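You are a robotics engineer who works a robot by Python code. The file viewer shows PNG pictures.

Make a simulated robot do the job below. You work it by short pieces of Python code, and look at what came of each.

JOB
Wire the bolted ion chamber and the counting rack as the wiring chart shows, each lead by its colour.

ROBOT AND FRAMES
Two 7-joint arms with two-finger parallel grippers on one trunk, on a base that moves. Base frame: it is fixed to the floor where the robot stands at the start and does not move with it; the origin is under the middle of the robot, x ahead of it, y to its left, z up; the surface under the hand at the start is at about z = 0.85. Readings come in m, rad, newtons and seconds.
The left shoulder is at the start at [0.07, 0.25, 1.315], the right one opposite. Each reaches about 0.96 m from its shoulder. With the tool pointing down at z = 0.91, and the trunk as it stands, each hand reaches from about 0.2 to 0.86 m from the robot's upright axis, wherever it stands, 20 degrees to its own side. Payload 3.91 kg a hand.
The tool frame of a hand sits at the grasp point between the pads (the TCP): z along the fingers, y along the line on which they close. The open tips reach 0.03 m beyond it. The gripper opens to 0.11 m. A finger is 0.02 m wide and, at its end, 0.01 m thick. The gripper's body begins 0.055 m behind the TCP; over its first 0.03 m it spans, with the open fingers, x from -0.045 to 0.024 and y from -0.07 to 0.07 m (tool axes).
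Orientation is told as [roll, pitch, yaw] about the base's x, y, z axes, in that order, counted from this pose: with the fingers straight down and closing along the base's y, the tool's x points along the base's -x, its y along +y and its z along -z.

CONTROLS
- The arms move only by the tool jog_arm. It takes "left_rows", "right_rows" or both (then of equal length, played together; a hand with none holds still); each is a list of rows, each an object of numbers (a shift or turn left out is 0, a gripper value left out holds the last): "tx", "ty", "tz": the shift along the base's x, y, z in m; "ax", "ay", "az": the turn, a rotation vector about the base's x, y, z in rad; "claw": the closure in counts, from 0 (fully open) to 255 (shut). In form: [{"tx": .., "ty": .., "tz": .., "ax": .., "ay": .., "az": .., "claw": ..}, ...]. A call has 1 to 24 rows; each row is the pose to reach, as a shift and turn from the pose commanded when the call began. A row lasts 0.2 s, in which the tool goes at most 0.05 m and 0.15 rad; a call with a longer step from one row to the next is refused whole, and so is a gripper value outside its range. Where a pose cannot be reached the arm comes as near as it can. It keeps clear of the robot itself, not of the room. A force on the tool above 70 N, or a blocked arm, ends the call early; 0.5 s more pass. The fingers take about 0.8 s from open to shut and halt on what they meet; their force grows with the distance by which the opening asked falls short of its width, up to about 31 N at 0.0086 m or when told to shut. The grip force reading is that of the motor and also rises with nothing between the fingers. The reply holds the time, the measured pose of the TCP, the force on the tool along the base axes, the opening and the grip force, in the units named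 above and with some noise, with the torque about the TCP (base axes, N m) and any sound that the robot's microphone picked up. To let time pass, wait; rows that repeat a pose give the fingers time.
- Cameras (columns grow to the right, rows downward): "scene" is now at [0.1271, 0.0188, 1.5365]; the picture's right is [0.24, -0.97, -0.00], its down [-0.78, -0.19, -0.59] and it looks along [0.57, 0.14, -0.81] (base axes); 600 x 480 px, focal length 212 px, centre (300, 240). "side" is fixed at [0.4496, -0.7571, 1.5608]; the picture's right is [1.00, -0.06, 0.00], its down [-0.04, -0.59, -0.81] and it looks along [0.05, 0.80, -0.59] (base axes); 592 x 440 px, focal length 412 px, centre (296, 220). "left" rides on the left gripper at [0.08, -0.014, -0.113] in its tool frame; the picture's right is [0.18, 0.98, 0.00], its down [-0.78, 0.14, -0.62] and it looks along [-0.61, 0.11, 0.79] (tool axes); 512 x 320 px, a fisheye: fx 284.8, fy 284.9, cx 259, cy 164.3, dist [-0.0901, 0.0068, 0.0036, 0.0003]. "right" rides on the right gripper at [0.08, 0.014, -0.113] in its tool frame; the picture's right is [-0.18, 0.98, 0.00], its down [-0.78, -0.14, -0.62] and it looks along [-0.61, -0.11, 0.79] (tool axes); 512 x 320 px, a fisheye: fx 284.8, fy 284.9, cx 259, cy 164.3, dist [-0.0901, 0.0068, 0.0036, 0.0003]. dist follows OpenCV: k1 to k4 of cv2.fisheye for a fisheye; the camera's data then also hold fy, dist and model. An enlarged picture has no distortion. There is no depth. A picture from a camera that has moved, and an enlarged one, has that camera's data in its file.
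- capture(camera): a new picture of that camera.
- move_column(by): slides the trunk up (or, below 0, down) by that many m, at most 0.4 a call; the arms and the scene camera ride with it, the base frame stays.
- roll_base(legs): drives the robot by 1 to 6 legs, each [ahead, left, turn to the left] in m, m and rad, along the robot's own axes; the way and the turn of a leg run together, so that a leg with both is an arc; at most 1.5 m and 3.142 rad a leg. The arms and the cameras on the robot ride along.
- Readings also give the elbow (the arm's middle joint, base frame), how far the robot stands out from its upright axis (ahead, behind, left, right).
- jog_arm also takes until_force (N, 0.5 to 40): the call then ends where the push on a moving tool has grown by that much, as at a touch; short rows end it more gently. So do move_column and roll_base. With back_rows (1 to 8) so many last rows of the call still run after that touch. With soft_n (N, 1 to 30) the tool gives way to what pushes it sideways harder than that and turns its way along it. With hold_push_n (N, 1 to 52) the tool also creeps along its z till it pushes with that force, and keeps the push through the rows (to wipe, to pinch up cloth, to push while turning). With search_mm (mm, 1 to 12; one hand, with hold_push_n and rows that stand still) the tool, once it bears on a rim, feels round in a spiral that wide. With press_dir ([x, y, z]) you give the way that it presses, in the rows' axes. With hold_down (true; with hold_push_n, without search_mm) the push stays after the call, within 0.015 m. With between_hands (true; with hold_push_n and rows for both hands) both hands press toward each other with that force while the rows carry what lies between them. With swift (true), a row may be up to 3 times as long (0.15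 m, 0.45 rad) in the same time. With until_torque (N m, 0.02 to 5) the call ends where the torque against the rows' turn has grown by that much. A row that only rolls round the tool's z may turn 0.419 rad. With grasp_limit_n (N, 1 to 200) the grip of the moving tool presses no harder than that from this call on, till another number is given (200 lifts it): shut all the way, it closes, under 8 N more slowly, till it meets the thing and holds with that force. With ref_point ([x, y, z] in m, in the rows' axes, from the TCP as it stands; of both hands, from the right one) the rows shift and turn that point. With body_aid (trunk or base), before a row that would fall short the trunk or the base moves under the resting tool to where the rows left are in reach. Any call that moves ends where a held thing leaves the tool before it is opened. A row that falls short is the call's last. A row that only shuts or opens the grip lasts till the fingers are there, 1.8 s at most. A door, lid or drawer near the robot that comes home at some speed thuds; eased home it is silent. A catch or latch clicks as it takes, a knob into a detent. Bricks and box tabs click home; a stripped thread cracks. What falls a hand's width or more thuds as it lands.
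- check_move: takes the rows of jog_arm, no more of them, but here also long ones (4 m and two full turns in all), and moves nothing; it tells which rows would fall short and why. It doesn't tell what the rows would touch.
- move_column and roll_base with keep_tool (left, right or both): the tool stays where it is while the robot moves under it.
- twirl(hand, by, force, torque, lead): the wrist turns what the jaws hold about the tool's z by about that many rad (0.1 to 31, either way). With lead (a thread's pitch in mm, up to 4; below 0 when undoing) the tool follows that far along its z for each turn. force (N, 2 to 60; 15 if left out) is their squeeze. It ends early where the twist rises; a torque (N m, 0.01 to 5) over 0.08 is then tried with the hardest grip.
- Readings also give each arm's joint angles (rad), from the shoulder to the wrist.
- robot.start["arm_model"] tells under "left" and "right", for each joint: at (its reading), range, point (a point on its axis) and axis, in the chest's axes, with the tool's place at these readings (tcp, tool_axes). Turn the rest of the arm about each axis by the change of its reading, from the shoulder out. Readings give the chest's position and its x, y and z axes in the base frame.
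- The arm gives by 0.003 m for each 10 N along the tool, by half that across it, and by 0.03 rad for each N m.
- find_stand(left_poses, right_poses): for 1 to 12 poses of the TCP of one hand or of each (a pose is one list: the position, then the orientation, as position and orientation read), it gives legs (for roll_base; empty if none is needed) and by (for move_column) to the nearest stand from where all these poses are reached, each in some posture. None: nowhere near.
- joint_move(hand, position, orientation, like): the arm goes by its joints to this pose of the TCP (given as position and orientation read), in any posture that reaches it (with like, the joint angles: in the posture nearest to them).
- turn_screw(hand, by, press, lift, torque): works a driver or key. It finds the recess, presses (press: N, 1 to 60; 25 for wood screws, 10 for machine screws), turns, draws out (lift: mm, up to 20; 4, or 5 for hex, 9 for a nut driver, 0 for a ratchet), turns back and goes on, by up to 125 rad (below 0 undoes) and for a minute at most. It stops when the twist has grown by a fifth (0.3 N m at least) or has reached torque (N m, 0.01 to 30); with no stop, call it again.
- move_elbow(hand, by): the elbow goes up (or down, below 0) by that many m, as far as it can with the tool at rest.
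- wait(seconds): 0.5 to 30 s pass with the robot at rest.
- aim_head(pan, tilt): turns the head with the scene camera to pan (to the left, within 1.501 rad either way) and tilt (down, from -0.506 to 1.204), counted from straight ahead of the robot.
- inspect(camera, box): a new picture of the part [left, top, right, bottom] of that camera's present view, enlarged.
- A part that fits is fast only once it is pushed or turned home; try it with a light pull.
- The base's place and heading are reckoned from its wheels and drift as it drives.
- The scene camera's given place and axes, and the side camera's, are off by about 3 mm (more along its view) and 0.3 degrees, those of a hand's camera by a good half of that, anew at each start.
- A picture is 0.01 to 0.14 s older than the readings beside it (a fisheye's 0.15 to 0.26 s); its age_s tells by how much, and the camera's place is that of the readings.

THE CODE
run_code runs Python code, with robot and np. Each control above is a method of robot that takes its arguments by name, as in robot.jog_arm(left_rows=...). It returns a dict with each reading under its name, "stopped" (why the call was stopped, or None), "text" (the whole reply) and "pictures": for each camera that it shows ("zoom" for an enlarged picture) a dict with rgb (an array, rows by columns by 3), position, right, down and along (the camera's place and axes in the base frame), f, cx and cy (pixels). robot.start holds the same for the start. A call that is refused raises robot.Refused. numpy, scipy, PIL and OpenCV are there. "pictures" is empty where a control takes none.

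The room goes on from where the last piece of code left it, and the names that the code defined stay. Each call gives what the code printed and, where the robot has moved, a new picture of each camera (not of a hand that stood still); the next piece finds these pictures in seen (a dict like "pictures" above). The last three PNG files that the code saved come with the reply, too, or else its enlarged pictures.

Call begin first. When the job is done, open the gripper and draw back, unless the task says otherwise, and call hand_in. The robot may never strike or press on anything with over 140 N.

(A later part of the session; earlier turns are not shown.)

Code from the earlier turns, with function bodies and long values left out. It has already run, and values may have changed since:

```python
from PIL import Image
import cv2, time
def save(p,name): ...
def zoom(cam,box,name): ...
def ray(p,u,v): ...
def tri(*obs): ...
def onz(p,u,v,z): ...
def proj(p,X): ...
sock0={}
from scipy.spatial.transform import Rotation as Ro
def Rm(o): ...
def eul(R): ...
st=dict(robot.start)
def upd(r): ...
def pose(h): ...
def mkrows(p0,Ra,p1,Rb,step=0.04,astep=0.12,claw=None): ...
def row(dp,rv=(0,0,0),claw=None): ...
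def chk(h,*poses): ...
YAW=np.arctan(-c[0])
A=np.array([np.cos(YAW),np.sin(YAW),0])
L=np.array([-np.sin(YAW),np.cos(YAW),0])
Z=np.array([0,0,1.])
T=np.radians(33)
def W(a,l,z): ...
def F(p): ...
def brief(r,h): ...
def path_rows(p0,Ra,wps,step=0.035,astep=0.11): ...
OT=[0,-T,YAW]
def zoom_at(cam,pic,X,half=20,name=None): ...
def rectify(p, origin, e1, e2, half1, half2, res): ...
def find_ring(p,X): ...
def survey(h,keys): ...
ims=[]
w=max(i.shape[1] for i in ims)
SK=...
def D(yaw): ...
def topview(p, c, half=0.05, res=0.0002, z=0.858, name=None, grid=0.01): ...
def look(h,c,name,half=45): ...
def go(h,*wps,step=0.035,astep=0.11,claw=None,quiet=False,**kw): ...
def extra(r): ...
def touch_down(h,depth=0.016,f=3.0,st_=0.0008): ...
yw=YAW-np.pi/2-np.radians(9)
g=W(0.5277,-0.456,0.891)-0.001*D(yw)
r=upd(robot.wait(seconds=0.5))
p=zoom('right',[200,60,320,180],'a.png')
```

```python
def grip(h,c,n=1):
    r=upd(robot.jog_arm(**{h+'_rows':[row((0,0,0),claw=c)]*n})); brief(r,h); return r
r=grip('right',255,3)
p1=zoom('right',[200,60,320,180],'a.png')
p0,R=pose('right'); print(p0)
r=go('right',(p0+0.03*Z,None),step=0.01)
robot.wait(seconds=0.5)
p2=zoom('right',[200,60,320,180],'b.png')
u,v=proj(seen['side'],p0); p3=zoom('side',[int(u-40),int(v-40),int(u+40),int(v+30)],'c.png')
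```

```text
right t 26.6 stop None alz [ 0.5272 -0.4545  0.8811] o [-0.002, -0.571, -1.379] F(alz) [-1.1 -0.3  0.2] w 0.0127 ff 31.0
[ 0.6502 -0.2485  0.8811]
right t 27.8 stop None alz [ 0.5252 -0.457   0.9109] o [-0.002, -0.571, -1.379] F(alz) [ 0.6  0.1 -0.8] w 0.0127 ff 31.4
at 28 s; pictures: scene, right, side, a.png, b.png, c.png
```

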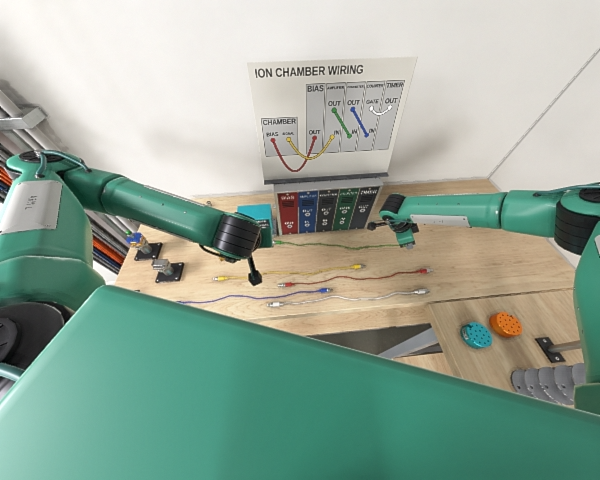

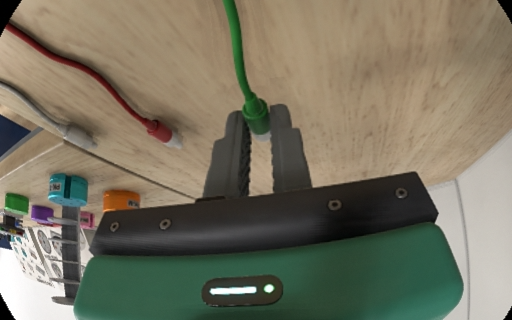

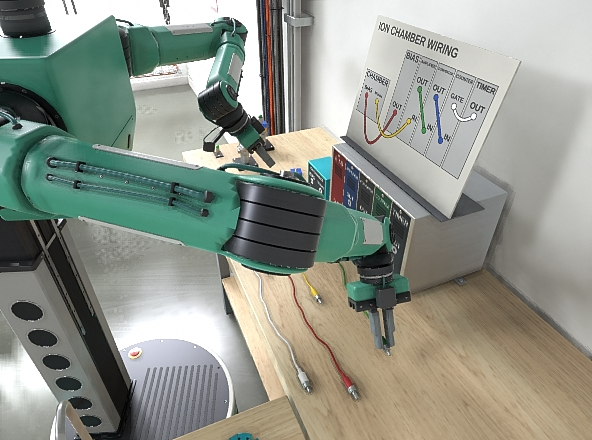

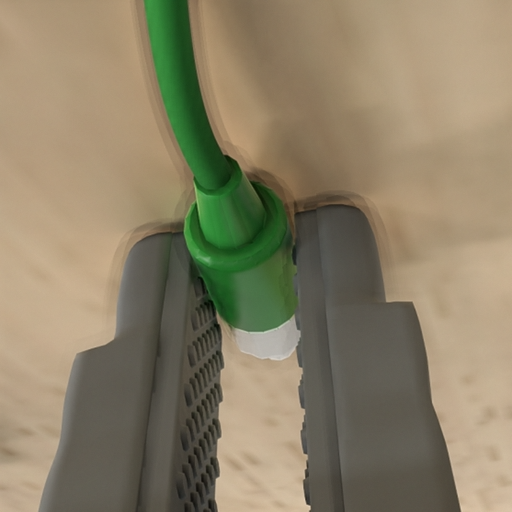

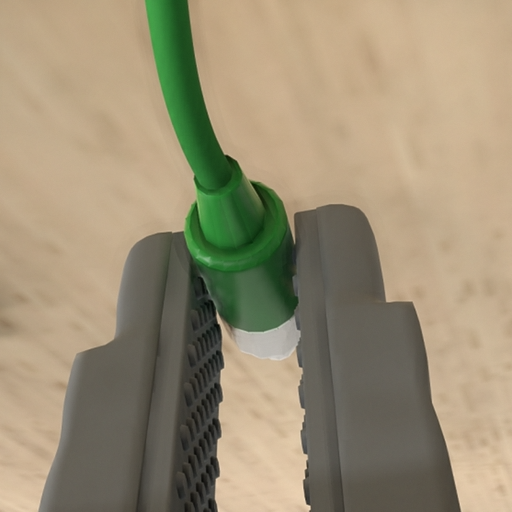

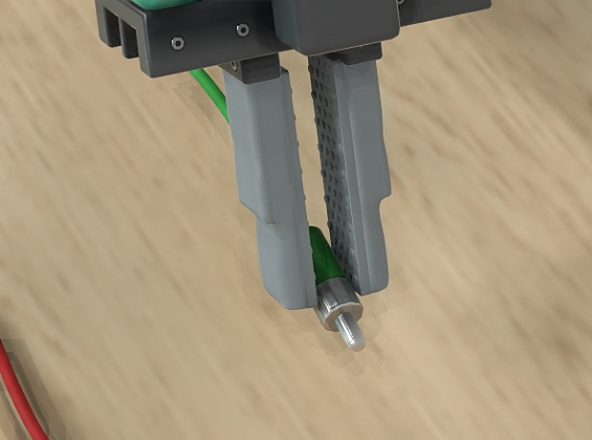

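```python
o=[0,-T,YAW-np.pi/2]
print(chk('right',(W(0.515,-0.70,0.895),o),(W(0.515,-0.70,0.882),o)))
r=go('right',(W(0.515,-0.50,0.895),o),(W(0.515,-0.70,0.895),o),step=0.015)
print(r['right_joint angles'],r['right_elbow'])
```

```text
every row is in reach
right t 32.8 stop None alz [ 0.5154 -0.6982  0.894 ] o [0.004, -0.575, -1.229] F(alz) [ 0.2 -0.5 -0.7] w 0.0127 ff 30.8
[1.447, 0.67, -2.119, 1.103, -2.016, 1.1, -1.171] [0.3899, -0.4854, 1.2597]
at 33 s; pictures: scene, right, side
```

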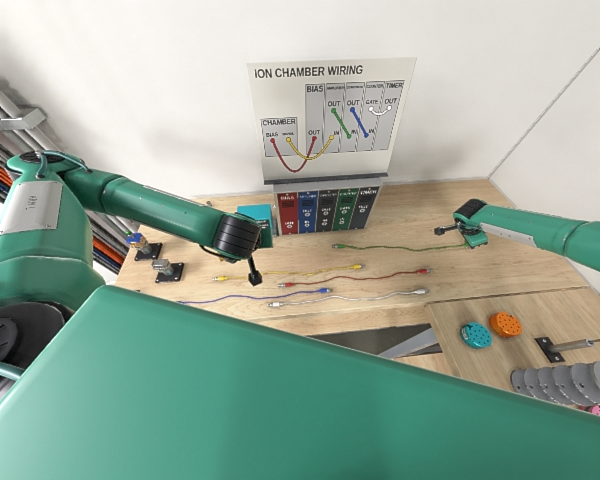

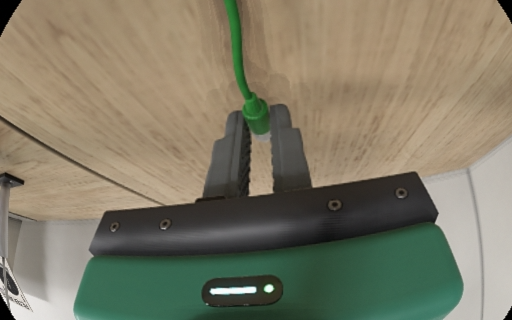

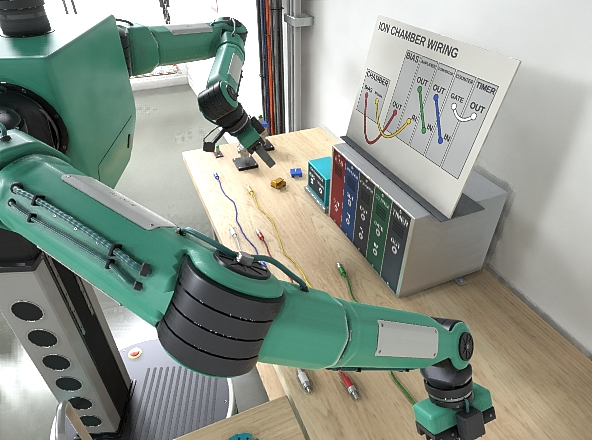

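```python
r=go('right',(W(0.515,-0.70,0.882),o),step=0.006)
r=grip('right',175,2)
r=go('right',(W(0.515,-0.69,0.93),o),(W(0.48,-0.50,0.95),o))
r=upd(robot.move_column(by=0.10)); brief(r,'left'); brief(r,'right'); print(r['left_joint angles'],r['right_joint angles'])
s1=zoom('scene',[100,170,280,310],'a.png')
s2=zoom('side',[190,100,330,210],'b.png')
```

```text
right t 33.8 stop None alz [ 0.5157 -0.7002  0.8821] o [0.004, -0.575, -1.229] F(alz) [ 0.1  0.1 -0.2] w 0.0127 ff 31.2
right t 34.6 stop None alz [ 0.5168 -0.6994  0.8823] o [0.002, -0.575, -1.228] F(alz) [-0.2  0.4  0.9] w 0.035 ff 0.0
right t 36.8 stop None alz [ 0.4783 -0.5005  0.9504] o [0.0, -0.58, -1.221] F(alz) [-0.3  0.3 -0.4] w 0.035 ff 0.0
left t 38.5 stop None alz [0.4764 0.0665 1.1595] o [-0.001, -0.574, 0.347] F(alz) [-0.3 -0.3 -0.3] w 0.035 ff 0.1
right t 38.5 stop None alz [ 0.4787 -0.5002  1.0481] o [-0.002, -0.578, -1.221] F(alz) [-0.5  0.3 -0.4] w 0.035 ff 0.1
[1.449, 0.915, -1.808, 2.52, -2.417, 1.676, -1.154] [1.58, 0.635, -2.119, 1.663, -2.061, 1.438, -0.728]
at 38 s; pictures: scene, right, left, side, a.png, b.png
```

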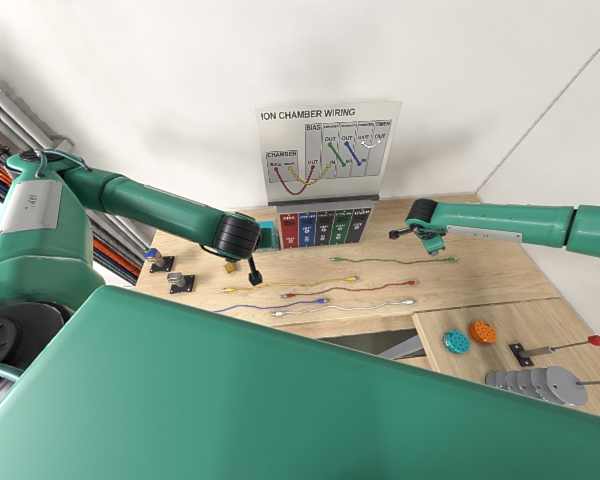

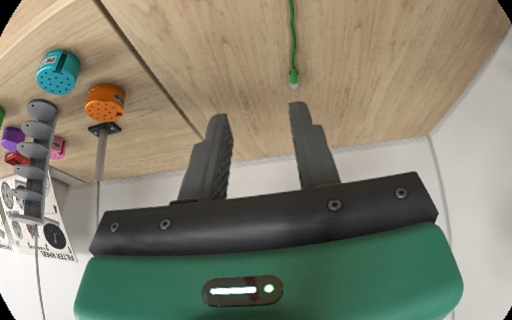

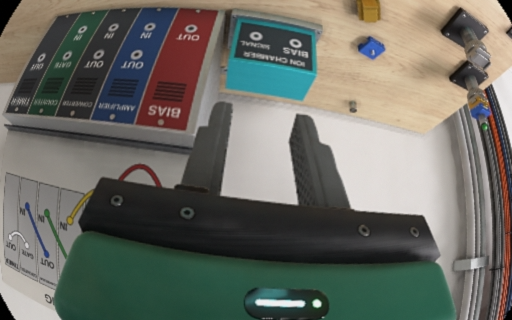

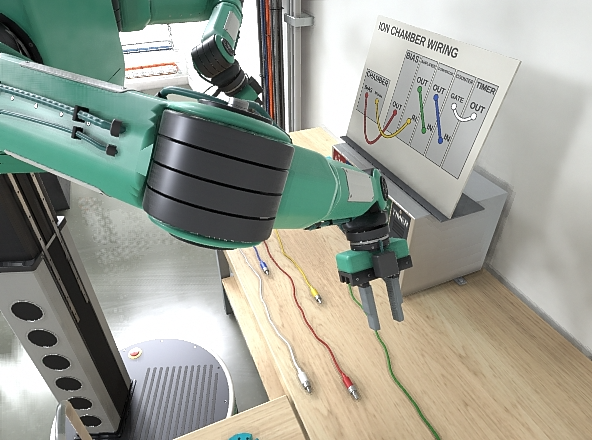

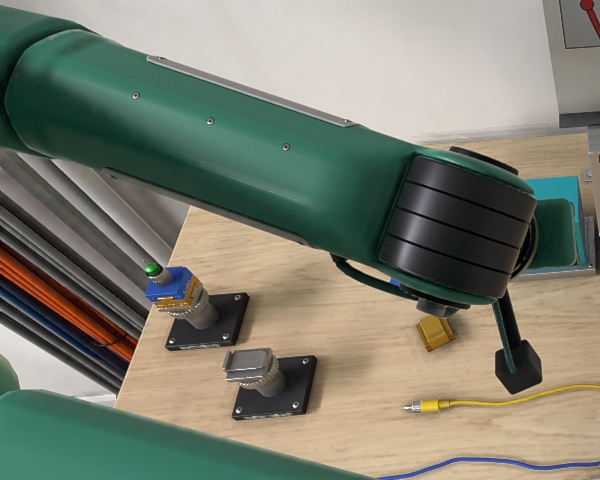

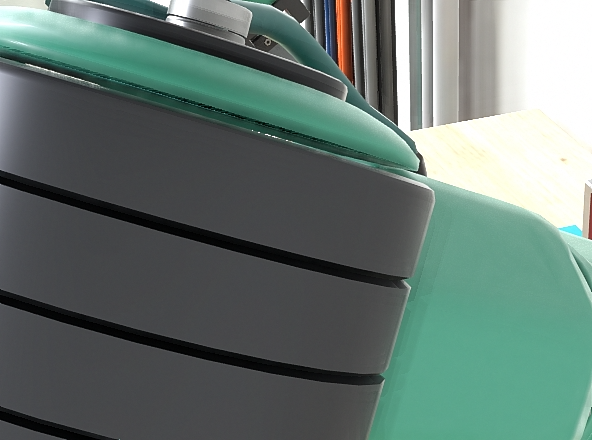

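```python
sd=robot.start['pictures']['side']; lp=seen['left']
print('post1 top',[ (F(X),e) for X,e in [tri((s1,250,362),(lp,481,56),(sd,243,146))]])
print('post2 top',[ (F(X),e) for X,e in [tri((s1,152,268),(lp,486,127),(sd,260,117))]])
print('gold',F(onz(s1,434,330,0.865)))
print('small',F(onz(sd,218,152,0.86)))
OL=[0,-T,YAW+np.pi/2]; OR=[0,-T,YAW-np.pi/2]
print(chk('left',(W(0.476,0.12,1.02),OT),(W(0.476,0.19,0.96),OL),(W(0.476,0.20,0.88),OL)))
print(chk('right',(W(0.471,-0.255,0.94),OR),(W(0.471,-0.26,0.88),OR)))
```

```text
post1 top [(array([0.5111, 0.388 , 0.932 ]), [0.006209732918936394, 0.005162605861524062, 0.0025802175318939626])]
post2 top [(array([0.6126, 0.4942, 0.9812]), [0.005908937826510034, 0.005227565899712715, 0.0042091241423480134])]
gold [0.5765 0.2139 0.865 ]
small [0.4484 0.5146 0.86  ]
every row is in reach
every row is in reach
at 38 s; pictures: scene, side
```

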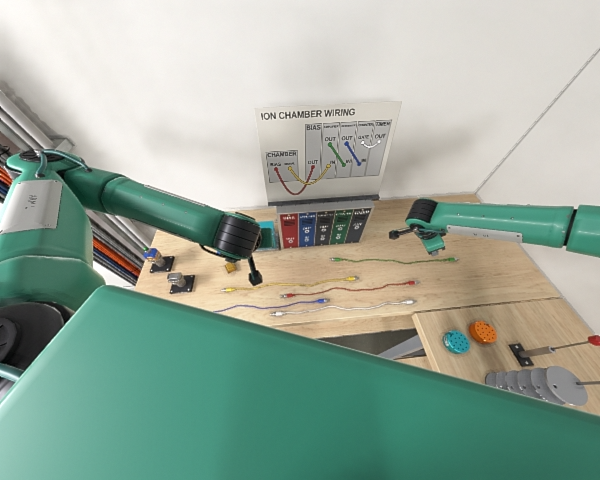

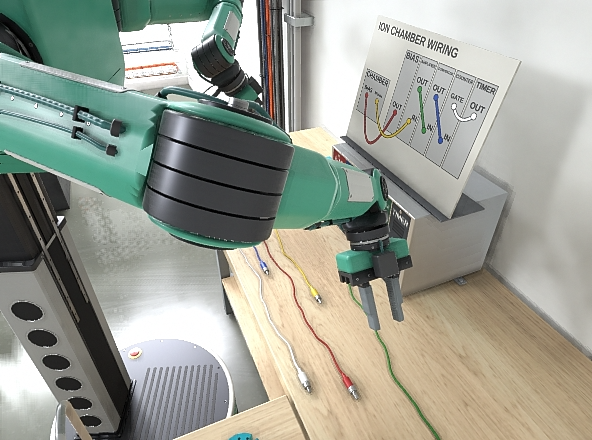

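```python
r=go('left',(W(0.476,0.10,1.04),OT),(W(0.476,0.19,0.98),OL),(W(0.476,0.205,0.94),OL))
print(r['left_joint angles'],F(r['left_elbow']))
r=go('right',(W(0.471,-0.26,0.98),OR),(W(0.471,-0.26,0.94),OR))
print(r['right_joint angles'],F(r['right_elbow']))
robot.wait(seconds=0.5)
pl=look('left',(0.476,0.215),'a.png'); pr=look('right',(0.471,-0.27),'b.png')
```

```text
left t 43.3 stop None alz [0.4729 0.2066 0.9392] o [0.003, -0.579, 1.91] F(alz) [ 0.2  0.2 -0.2] w 0.035 ff 0.1
[0.873, 0.944, -1.63, 1.972, -2.26, 1.765, -0.052] [0.4365 0.4405 1.2495]
right t 46.4 stop None alz [ 0.47   -0.2625  0.9413] o [-0.002, -0.576, -1.22] F(alz) [ 0.1 -0.1 -0.2] w 0.035 ff 0.1
[1.307, 0.176, -2.077, 1.527, -2.075, 1.56, -0.358] [ 0.3224 -0.4357  1.2994]
at 47 s; pictures: scene, right, left, side, a.png, b.png
```

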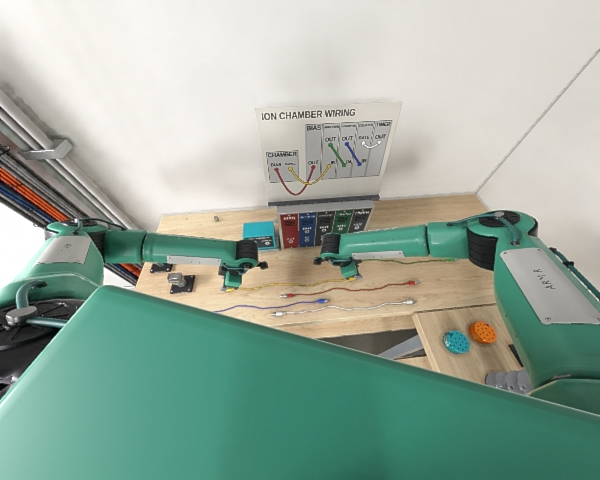

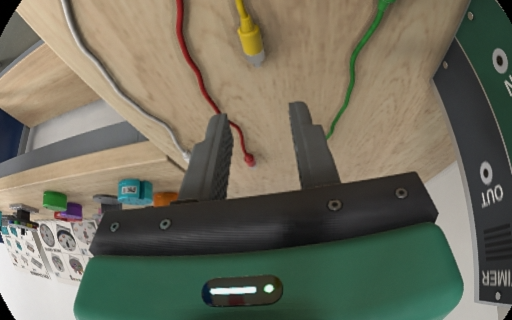

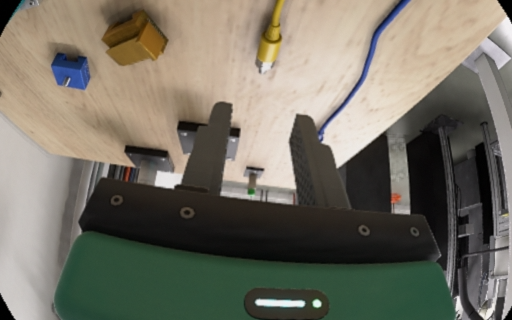

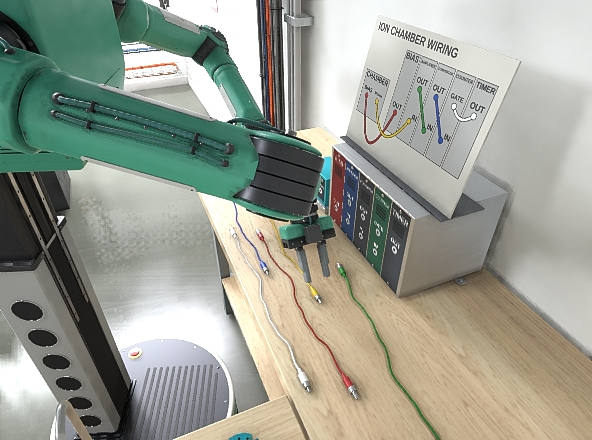

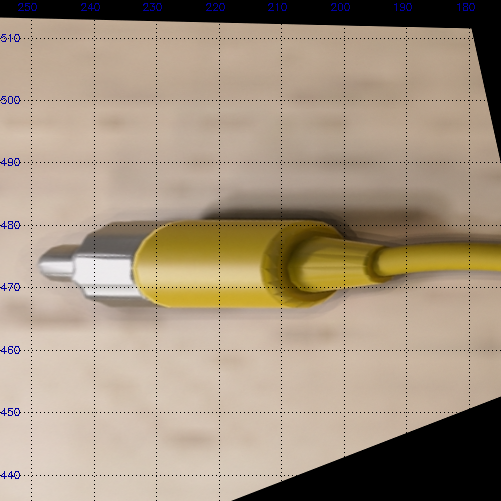

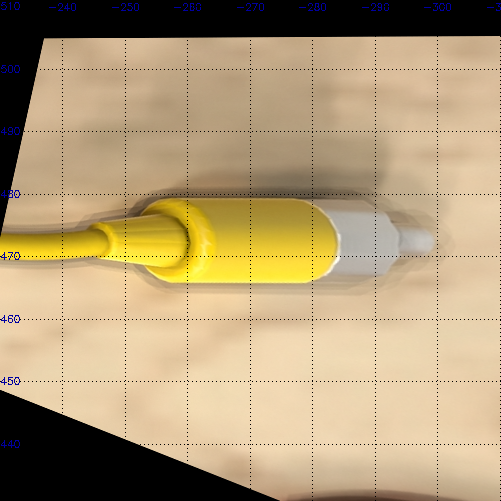

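```python
def settle(h,p,o,n=2,tol=0.0007):
    for i in range(n):
        r=upd(robot.wait(seconds=0.5)); p0,R=pose(h)
        e=np.array(p)-p0; rv=Ro.from_matrix(Rm(o)@R.T).as_rotvec()
        if np.linalg.norm(e)<tol and np.linalg.norm(rv)<0.005: break
        r=upd(robot.jog_arm(**{h+'_rows':[row(e,rv)]*2}))
    return r
held={}
def pick(h,a,l,yw,name=None):
    o=[0,-T,yw]; g=W(a,l,0.889)
    go(h,(g+0.025*Z,o),(g,o),step=0.015,quiet=True)
    r=settle(h,g,o,1,0.0012); brief(r,h)
    r=upd(robot.jog_arm(**{h+'_rows':[row((0,0,-0.0007*(i+1))) for i in range(18)]},until_force=3.0)); brief(r,h)
    r=grip(h,255,3)
    r=upd(robot.wait(seconds=0.5))
    p0,R=pose(h)
    # plug axis in tool frame: sleeve start point and direction
    held[h]=dict(p=R.T@(np.array([p0[0],p0[1],0.8568])-p0),d=R.T@D(st[h+'_orientation'][2]),z=p0[2])
    print('held',held[h])
    p=robot.inspect(camera=h,box=[200,60,320,180])['pictures']['zoom']
    if name: save(p,name)
    return p
pl=pick('left',0.4738,0.2055,YAW+np.pi/2,'a.png')
pr=pick('right',0.4725,-0.258,YAW-np.pi/2,'b.png')
```

```text
left t 49.8 stop None alz [0.4734 0.2047 0.8891] o [-0.002, -0.575, 1.916] F(alz) [-0.1  0.  -0.2] w 0.035 ff 0.0
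left t 53.1 stop stopped in row 14 (left hand): the force on the tool changed by as much as was asked; the commanded pose now lies on the row's line, as far along as the tool got alz [0.4735 0.203  0.8804] o [-0.002, -0.575, 1.916] F(alz) [-0.4  0.5  0.7] w 0.0349 ff 0.6
left t 54.1 stop None alz [0.4734 0.2031 0.8803] o [-0.003, -0.576, 1.924] F(alz) [-0.7 -1.3 -0.4] w 0.0125 ff 30.9
held {'p': array([0.0128, 0.0001, 0.0197]), 'd': array([-0.8386,  0.0016,  0.5447]), 'z': np.float64(0.8803)}
right t 57.2 stop None alz [ 0.4729 -0.2579  0.8891] o [0.003, -0.577, -1.228] F(alz) [-0.4  0.7  0.5] w 0.035 ff 0.1
right t 61.1 stop stopped in row 17 (right hand): the force on the tool changed by as much as was asked; the commanded pose now lies on the row's line, as far along as the tool got alz [ 0.4733 -0.257   0.8798] o [0.002, -0.575, -1.228] F(alz) [-0.1 -0.3  0.1] w 0.035 ff 0.1
right t 62.1 stop None alz [ 0.4734 -0.2574  0.88  ] o [-0.001, -0.576, -1.227] F(alz) [-0.4 -0.3  0. ] w 0.0128 ff 31.2
held {'p': array([0.0127, 0.    , 0.0195]), 'd': array([-0.8386,  0.0005,  0.5447]), 'z': np.float64(0.8801)}
at 63 s; pictures: scene, right, left, side, a.png, b.png
```

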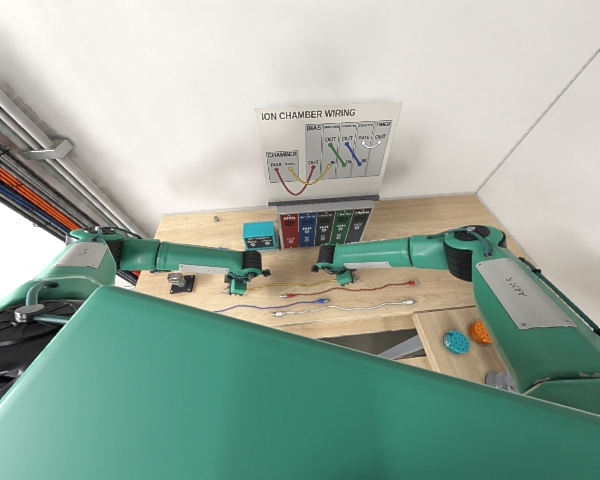

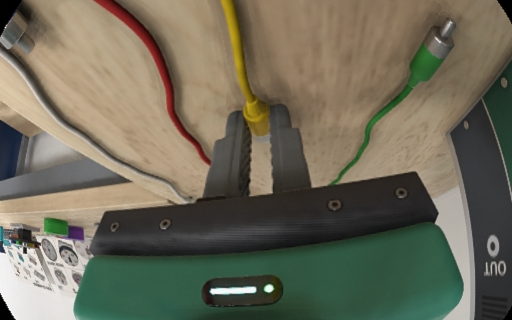

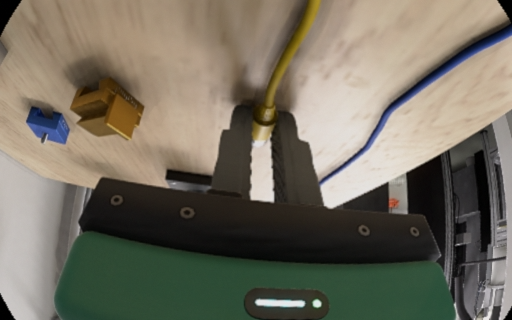

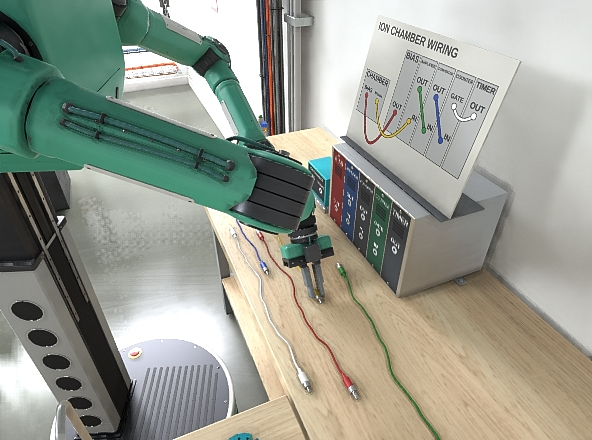

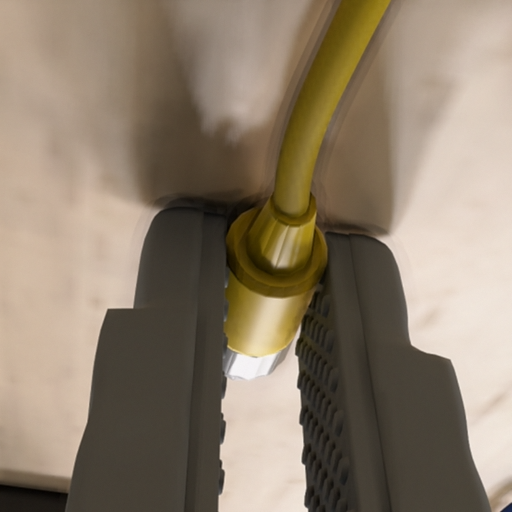

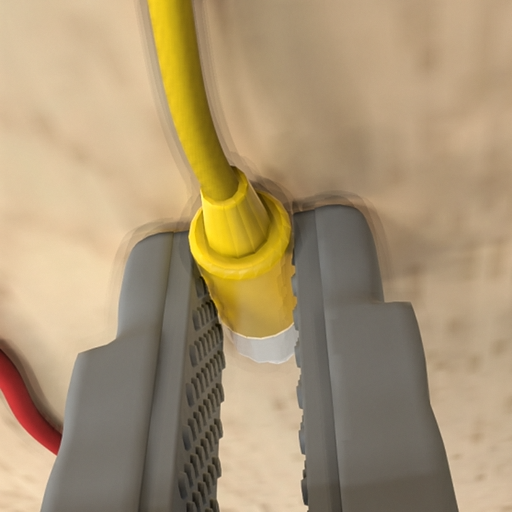

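```python
def go2(lw,rw,step=0.025,astep=0.1,**kw):
    P0={h:pose(h) for h in('left','right')}; cur=dict(P0); ab={'left':[],'right':[]}
    for wl,wr in zip(lw,rw):
        seg={}
        n=1
        for h,(p1,o) in (('left',wl),('right',wr)):
            pc,Rc=cur[h]; Rb=Rm(o) if o is not None else Rc
            dp=np.array(p1)-pc; rv=Ro.from_matrix(Rb@Rc.T).as_rotvec(); seg[h]=(pc,Rc,dp,rv); cur[h]=(np.array(p1),Rb)
            n=max(n,int(np.ceil(max(np.linalg.norm(dp)/step,np.linalg.norm(rv)/astep))))
        for h,(pc,Rc,dp,rv) in seg.items():
            ab[h]+=[(pc+dp*i/n,Ro.from_rotvec(rv*i/n).as_matrix()@Rc) for i in range(1,n+1)]
    while ab['left']:
        rows={}
        for h in ab:
            ch,ab[h]=ab[h][:22],ab[h][22:]; p0,Ra=P0[h]
            rows[h+'_rows']=[row(p-p0,Ro.from_matrix(R@Ra.T).as_rotvec()) for p,R in ch]; P0[h]=ch[-1]
        r=upd(robot.jog_arm(**rows,**kw))
        if r['stopped']: break
        if any(np.linalg.norm(np.array(r[h+'_position'])-P0[h][0])>0.012 for h in ab):
            print('SHORT',extra(r)); break
    brief(r,'left'); brief(r,'right'); return r
lw=[(W(0.474,0.19,0.95),OL),(W(0.54,0.064,0.96),OT)]
rw=[(W(0.474,-0.25,0.95),OR),(W(0.54,-0.22,0.96),OT)]
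print(chk('left',*lw)); print(chk('right',*rw))
r=go2(lw,rw)
print(r['left_joint angles'],r['right_joint angles'])
```

```text
every row is in reach
every row is in reach
left t 67.0 stop None alz [0.5393 0.0649 0.9615] o [-0.003, -0.575, 0.347] F(alz) [-0.2  0.1 -0.3] w 0.0124 ff 30.7
right t 67.0 stop None alz [ 0.5392 -0.2209  0.9606] o [0.009, -0.575, 0.342] F(alz) [-0.2 -0.2 -0.4] w 0.0128 ff 31.2
[1.161, 0.833, -1.972, 2.072, -2.793, 1.318, -1.15] [1.457, 0.29, -2.234, 1.709, -2.581, 0.826, -1.435]
at 67 s; pictures: scene, right, left, side
```

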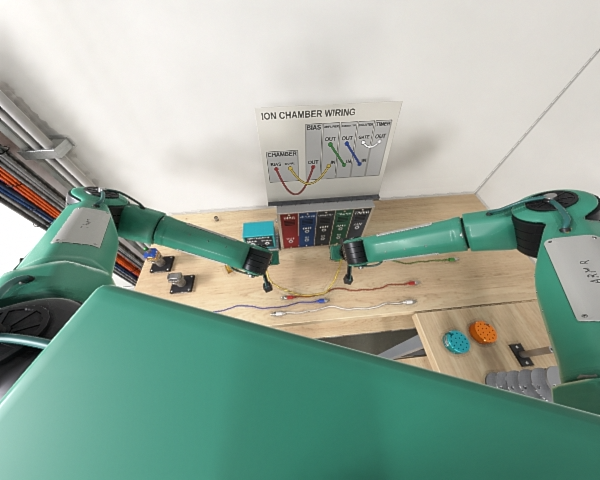

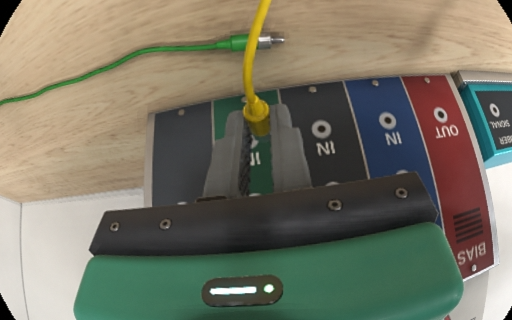

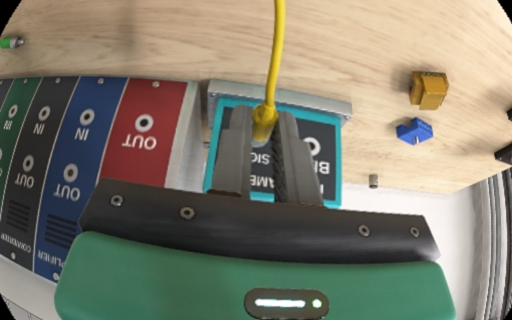

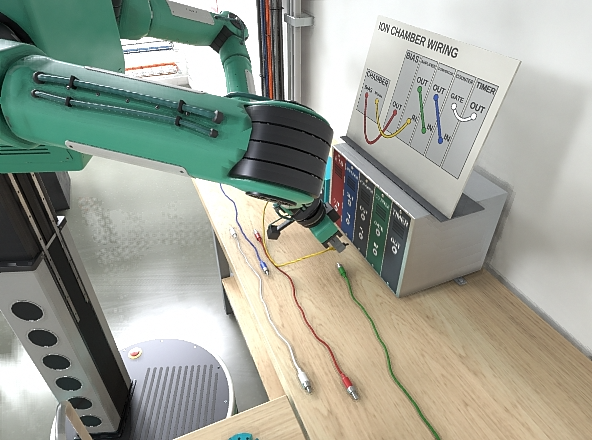

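```python
def pre_pose(h,k,a):
    # TCP such that the plug's axis is on the socket's axis
    R=Rm(OT); off=R@held[h]['p']; l,z=SK[k]
    return W(a,l-off@L,z-off[2])
g=pre_pose('left','chS',0.592); print(F(g))
r=go2([(g-0.02*A,OT),(g,OT)],[(W(0.51,-0.16,0.95),OT),(W(0.51,-0.16,0.95),OT)],step=0.015)
r=settle('left',g,OT); brief(r,'left')
def mark(p,X,name,col=(255,0,255),extra_=()):
    im=p['rgb'].copy()
    for Y,c in [(X,col)]+list(extra_):
        u,v=proj(p,Y); cv2.drawMarker(im,(int(round(u-.5)),int(round(v-.5))),c,cv2.MARKER_CROSS,12,1)
    Image.fromarray(im).save(name)
def axis_pts(h,ds=(0,0.021,0.031,0.043)):
    p0,R=pose(h); return [p0+R@(held[h]['p']+d*held[h]['d']) for d in ds]
def view(cam,X,half,name,pts=()):
    pic=robot.capture(camera=cam)['pictures'][cam]; u,v=proj(pic,X); H,Wd=pic['rgb'].shape[:2]
    box=[int(max(0,u-half)),int(max(0,v-half)),int(min(Wd-1,u+half)),int(min(H-1,v+half))]
    p=robot.inspect(camera=cam,box=box)['pictures']['zoom']
    mark(p,X,name,extra_=[(q,(0,255,255)) for q in pts]); return p
va=view('left',sock0['chS'],43,'a.png',axis_pts('left'))
vb=view('right',sock0['chS'],35,'b.png',axis_pts('left'))
vc=view('scene',sock0['chS'],20,'c.png',axis_pts('left'))
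```

```text
[0.592  0.0639 0.9293]
left t 69.6 stop None alz [0.5928 0.0627 0.9284] o [-0.003, -0.575, 0.349] F(alz) [ 0.2 -0.2 -0.8] w 0.0125 ff 31.0
right t 69.6 stop None alz [ 0.5098 -0.1596  0.9509] o [-0.001, -0.571, 0.347] F(alz) [-0.4  0.3 -0.1] w 0.0128 ff 31.0
left t 71.0 stop None alz [0.5923 0.0643 0.9293] o [-0.001, -0.575, 0.349] F(alz) [0.8 0.5 0.3] w 0.0125 ff 30.9
at 71 s; pictures: scene, right, left, side, a.png, b.png, c.png
```

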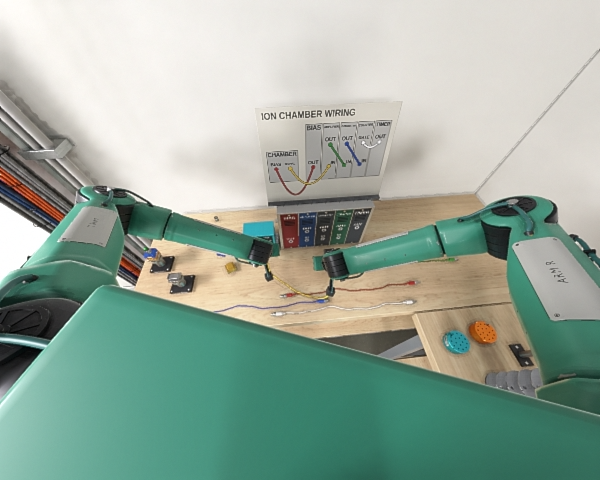

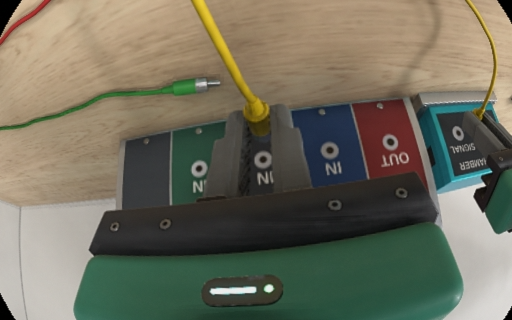

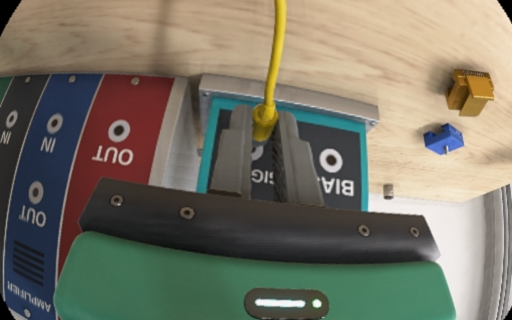

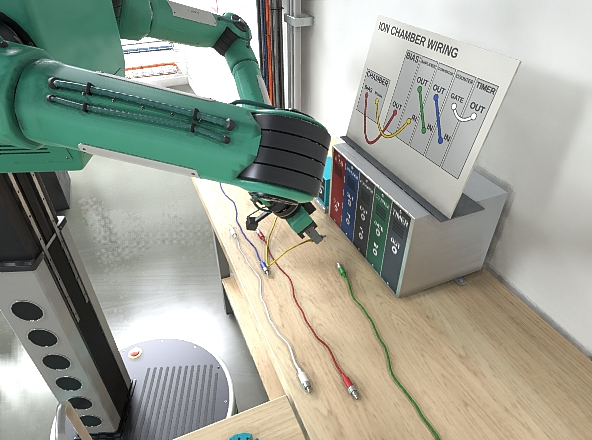

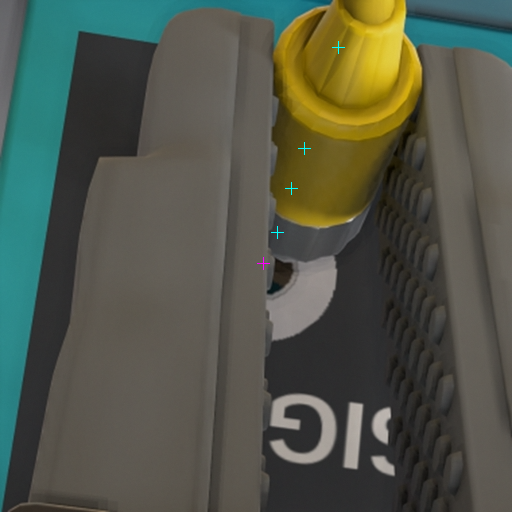

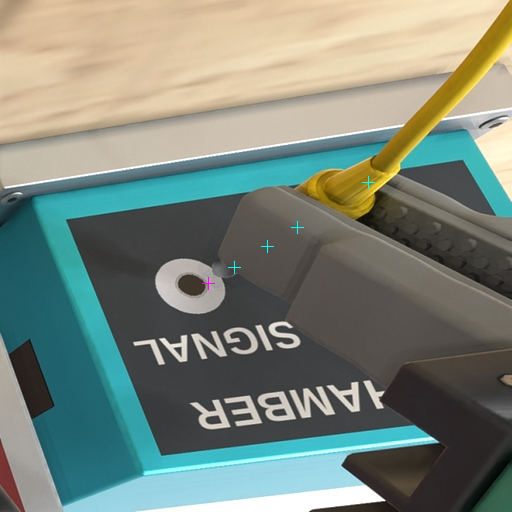

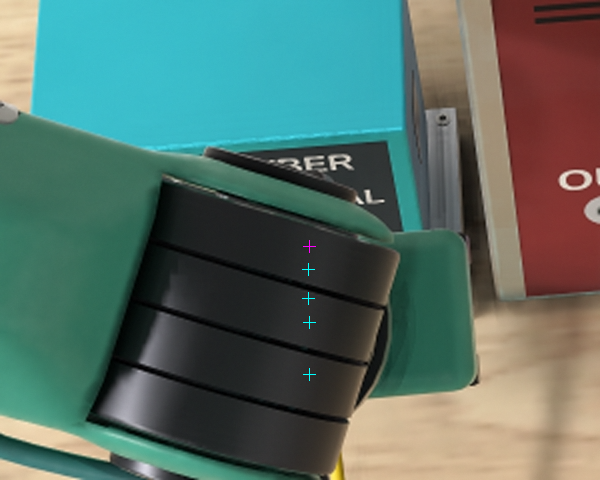

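```python
def advance(h,dist,f,stp=0.001):
    n=min(24,int(round(abs(dist)/stp)))
    r=upd(robot.jog_arm(**{h+'_rows':[row(A*dist*(i+1)/n) for i in range(n)]},until_force=f)); brief(r,h); print(extra(r)); return r
r=advance('left',0.022,6)
vb=view('right',sock0['chS'],35,'b.png')
va=view('left',sock0['chS'],43,'a.png')
```

```text
left t 74.6 stop stopped in row 15 (left hand): the force on the tool changed by as much as was asked; the commanded pose now lies on the row's line, as far along as the tool got alz [0.6037 0.0617 0.929 ] o [-0.003, -0.574, 0.338] F(alz) [-0.2 -3.5  0.5] w 0.0124 ff 30.8
["left joints allow a turn about the tool's z of: [2.094, -4.538]", "stopped in row 15 (left hand): the force on the tool changed by as much as was asked; the commanded pose now lies on the row's line, as far along as the tool got"]
at 75 s; pictures: scene, left, side, b.png, a.png
```

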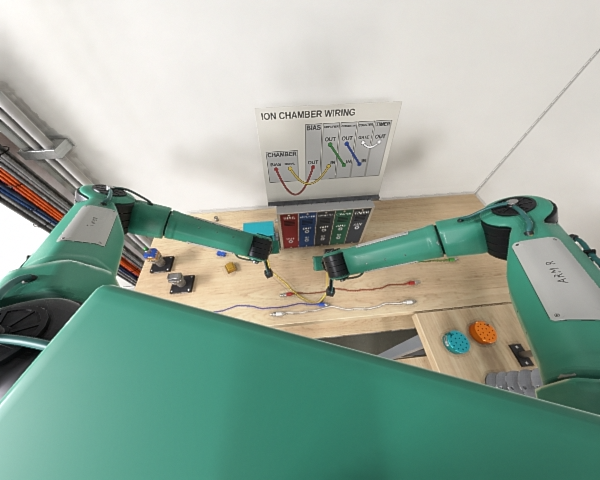

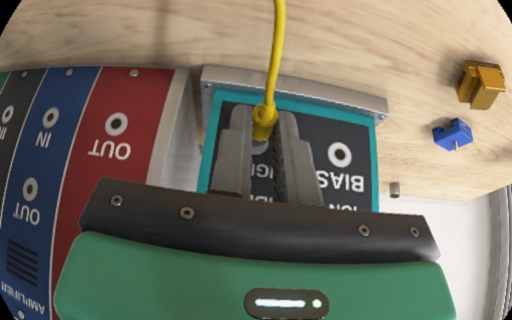

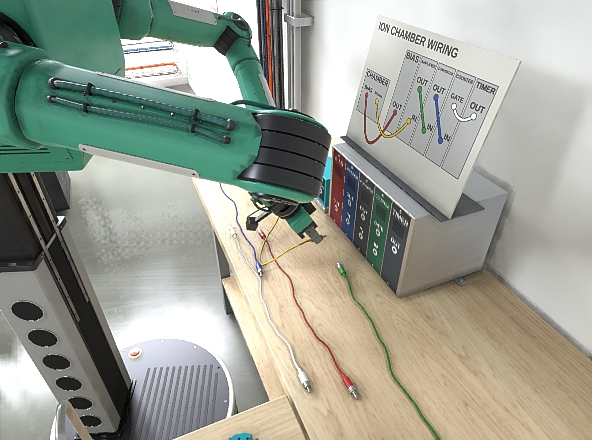

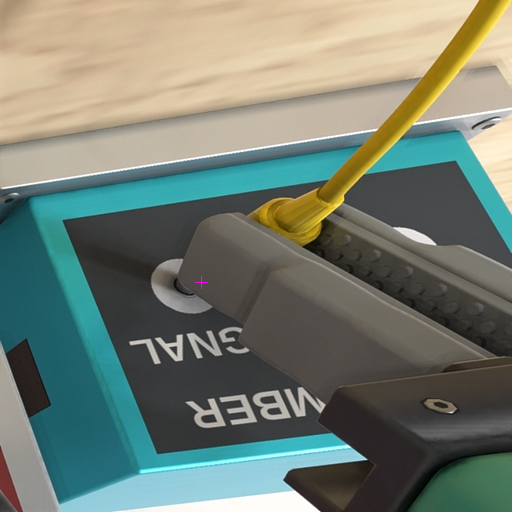

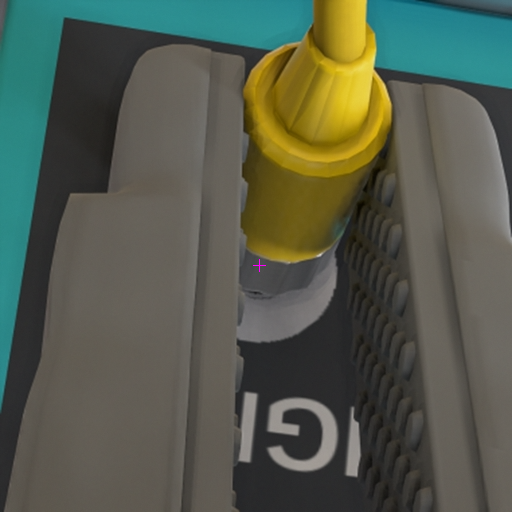

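```python
def step(h,da,dl=0,dz=0):
    r=upd(robot.jog_arm(**{h+'_rows':[row(W(da,dl,dz))]*4}))
    f=F(r[h+'_ft_force']); ex=[l for l in extra(r) if 'joints allow' not in l]
    print(h,'alz',F(r[h+'_position']),'F',np.round(f,1),'tq',r[h+'_wrist_torque'],'w',r[h+'_width'],ex); return r,f
r,f=step('left',0,-0.0007,0)
for i in range(10):
    r,f=step('left',0.0015,float(np.clip(f[1]*0.00015,-0.0006,0.0006)) if abs(f[1])>1.5 else 0,0)
    if f[0]<-14: break
vb=view('right',sock0['chS'],35,'b.png')
va=view('left',sock0['chS'],43,'a.png')
```

```text
left alz [0.6034 0.0617 0.9292] F [-0.5 -3.3 -2.8] tq [-0.08, 0.04, -0.15] w 0.0124 []
left alz [0.6034 0.0616 0.9291] F [-0.5 -4.2 -0.6] tq [-0.08, -0.01, -0.13] w 0.0124 []
left alz [0.6037 0.0614 0.9294] F [-4.3 -1.3 -2.1] tq [-0.08, 0.12, -0.07] w 0.0124 []
left alz [0.6059 0.0626 0.9295] F [-4.1 -0.8  0.2] tq [-0.07, 0.05, -0.06] w 0.0124 []
left alz [0.6053 0.0626 0.9293] F [-5.6 -0.6  0.8] tq [-0.05, 0.09, -0.02] w 0.0124 []
left alz [0.6059 0.063  0.928 ] F [-8.8 -0.3  0.9] tq [-0.11, 0.13, 0.01] w 0.0124 []
left alz [0.6079 0.0628 0.9291] F [-9.  -0.3  0.8] tq [-0.12, 0.12, -0.05] w 0.0124 []
left alz [0.6108 0.0618 0.9284] F [-9.1  0.4  0.6] tq [-0.02, 0.15, 0.0] w 0.0124 []
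left alz [0.6118 0.0617 0.929 ] F [-9.6 -0.   0.2] tq [-0.11, 0.19, -0.01] w 0.0124 ['heard: snap']
left alz [0.6131 0.0626 0.9297] F [-10.1  -2.   -1.3] tq [-0.16, 0.2, -0.06] w 0.0124 []
left alz [0.613  0.0624 0.9297] F [-14.1   0.8   3.5] tq [-0.09, 0.22, 0.05] w 0.0124 []
at 85 s; pictures: scene, left, side, b.png, a.png
```

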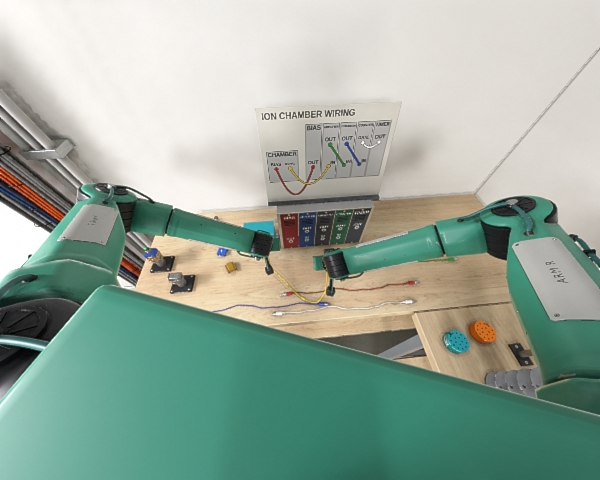

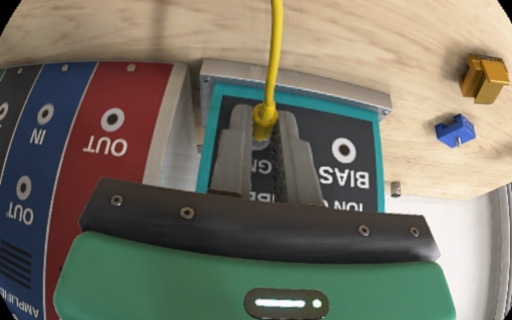

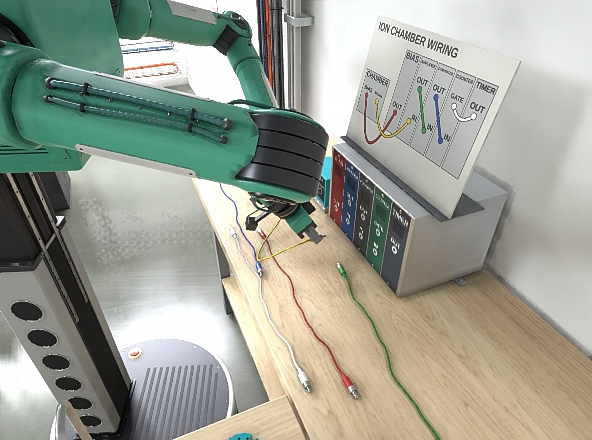

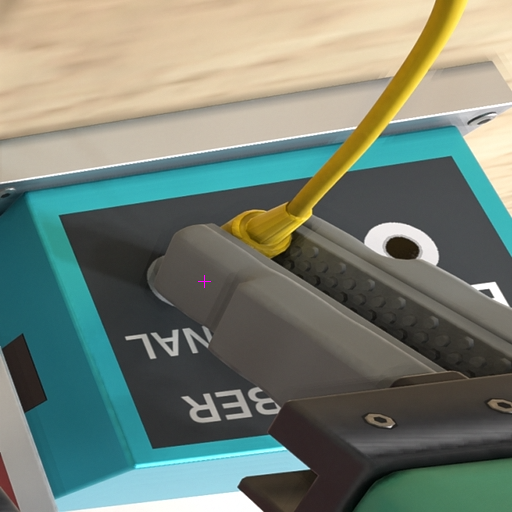

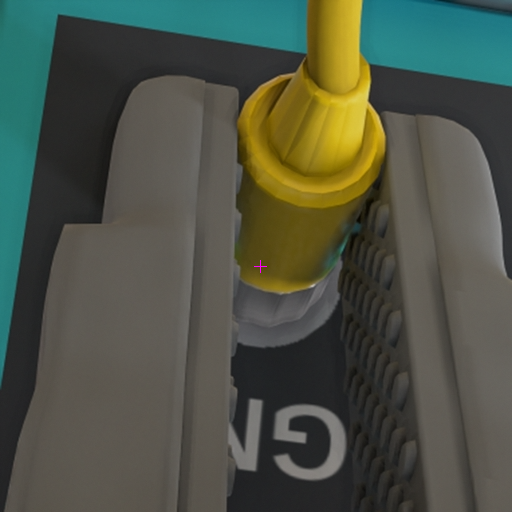

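```python
r,f=step('left',0.001,0,-0.0003)
for i in range(10):
    r,f=step('left',-0.0012 if f[0]<-4 else -0.0006)
    if f[0]>2.0: break
for i in range(10):
    r,f=step('left',0.0012)
    if f[0]<-10: break
for i in range(5):
    r,f=step('left',-0.0012)
    if f[0]>-3.5: break
r=grip('left',185,3)
va=view('left',sock0['chS'],43,'a.png')
p0,_=pose('left')
r=go('left',(p0+0.03*Z-0.012*A,None),step=0.01)
vb=view('right',sock0['chS'],30,'b.png')
```

```text
left alz [0.6131 0.0625 0.9297] F [-15.   -0.9   1.1] tq [-0.07, 0.21, -0.02] w 0.0124 []
left alz [0.613  0.0624 0.9296] F [-12.    0.3   1.8] tq [-0.08, 0.18, 0.02] w 0.0124 []
left alz [0.6131 0.0625 0.9295] F [-11.1  -1.    2. ] tq [-0.1, 0.15, -0.02] w 0.0124 []
left alz [0.6129 0.0625 0.9295] F [-9.1 -1.5  1.3] tq [-0.06, 0.09, -0.04] w 0.0124 []
left alz [0.6129 0.0625 0.9295] F [-6.2  0.5 -0.9] tq [-0.04, 0.14, -0.08] w 0.0124 []
left alz [0.6129 0.0625 0.9293] F [-4.9 -0.8  1. ] tq [-0.03, 0.07, -0.04] w 0.0124 []
left alz [0.6128 0.0625 0.9292] F [-2.7 -0.6  0.2] tq [-0.05, 0.07, 0.0] w 0.0124 []
left alz [0.6128 0.0624 0.9292] F [-1.7  0.7  1. ] tq [-0.02, 0.0, 0.02] w 0.0124 []
left alz [0.6125 0.062  0.9288] F [2.4 1.7 0.4] tq [0.01, -0.02, 0.04] w 0.0124 []
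left alz [0.6126 0.0622 0.9289] F [-0.8 -1.5 -2.7] tq [-0.03, 0.06, -0.02] w 0.0124 []
left alz [0.6126 0.0622 0.929 ] F [-3.2 -2.  -0.4] tq [-0.03, 0.02, -0.02] w 0.0124 []
left alz [0.6126 0.0622 0.929 ] F [-4.4 -1.6  0.3] tq [-0.06, 0.08, -0.01] w 0.0124 []
left alz [0.6127 0.0621 0.9291] F [-6.5 -0.1  0.9] tq [-0.07, 0.1, -0.03] w 0.0124 []
left alz [0.6128 0.0621 0.9292] F [-9.3 -0.1  1.1] tq [-0.06, 0.12, -0.01] w 0.0124 []
left alz [0.6129 0.0621 0.9293] F [-11.9   1.7   1.5] tq [-0.06, 0.17, 0.06] w 0.0124 []
left alz [0.6129 0.0621 0.9292] F [-10.8   0.7   1.3] tq [-0.04, 0.21, 0.07] w 0.0124 []
left alz [0.6128 0.0621 0.9291] F [-6.9  0.3 -0.3] tq [0.0, 0.15, -0.01] w 0.0124 []
left alz [0.6127 0.0621 0.929 ] F [-4.8 -0.6  0.2] tq [-0.04, 0.08, 0.0] w 0.0124 []
left alz [0.6126 0.0621 0.9288] F [-2.4  0.  -0.2] tq [-0.02, 0.08, 0.03] w 0.0124 []
left t 104.1 stop None alz [0.6133 0.0608 0.9298] o [0.005, -0.573, 0.343] F(alz) [-0.1  0.1 -0.4] w 0.0302 ff 0.0
left t 105.3 stop None alz [0.6015 0.0632 0.9592] o [0.005, -0.573, 0.343] F(alz) [-0.4 -0.2  0.8] w 0.0302 ff 0.0
at 105 s; pictures: scene, left, side, a.png, b.png
```

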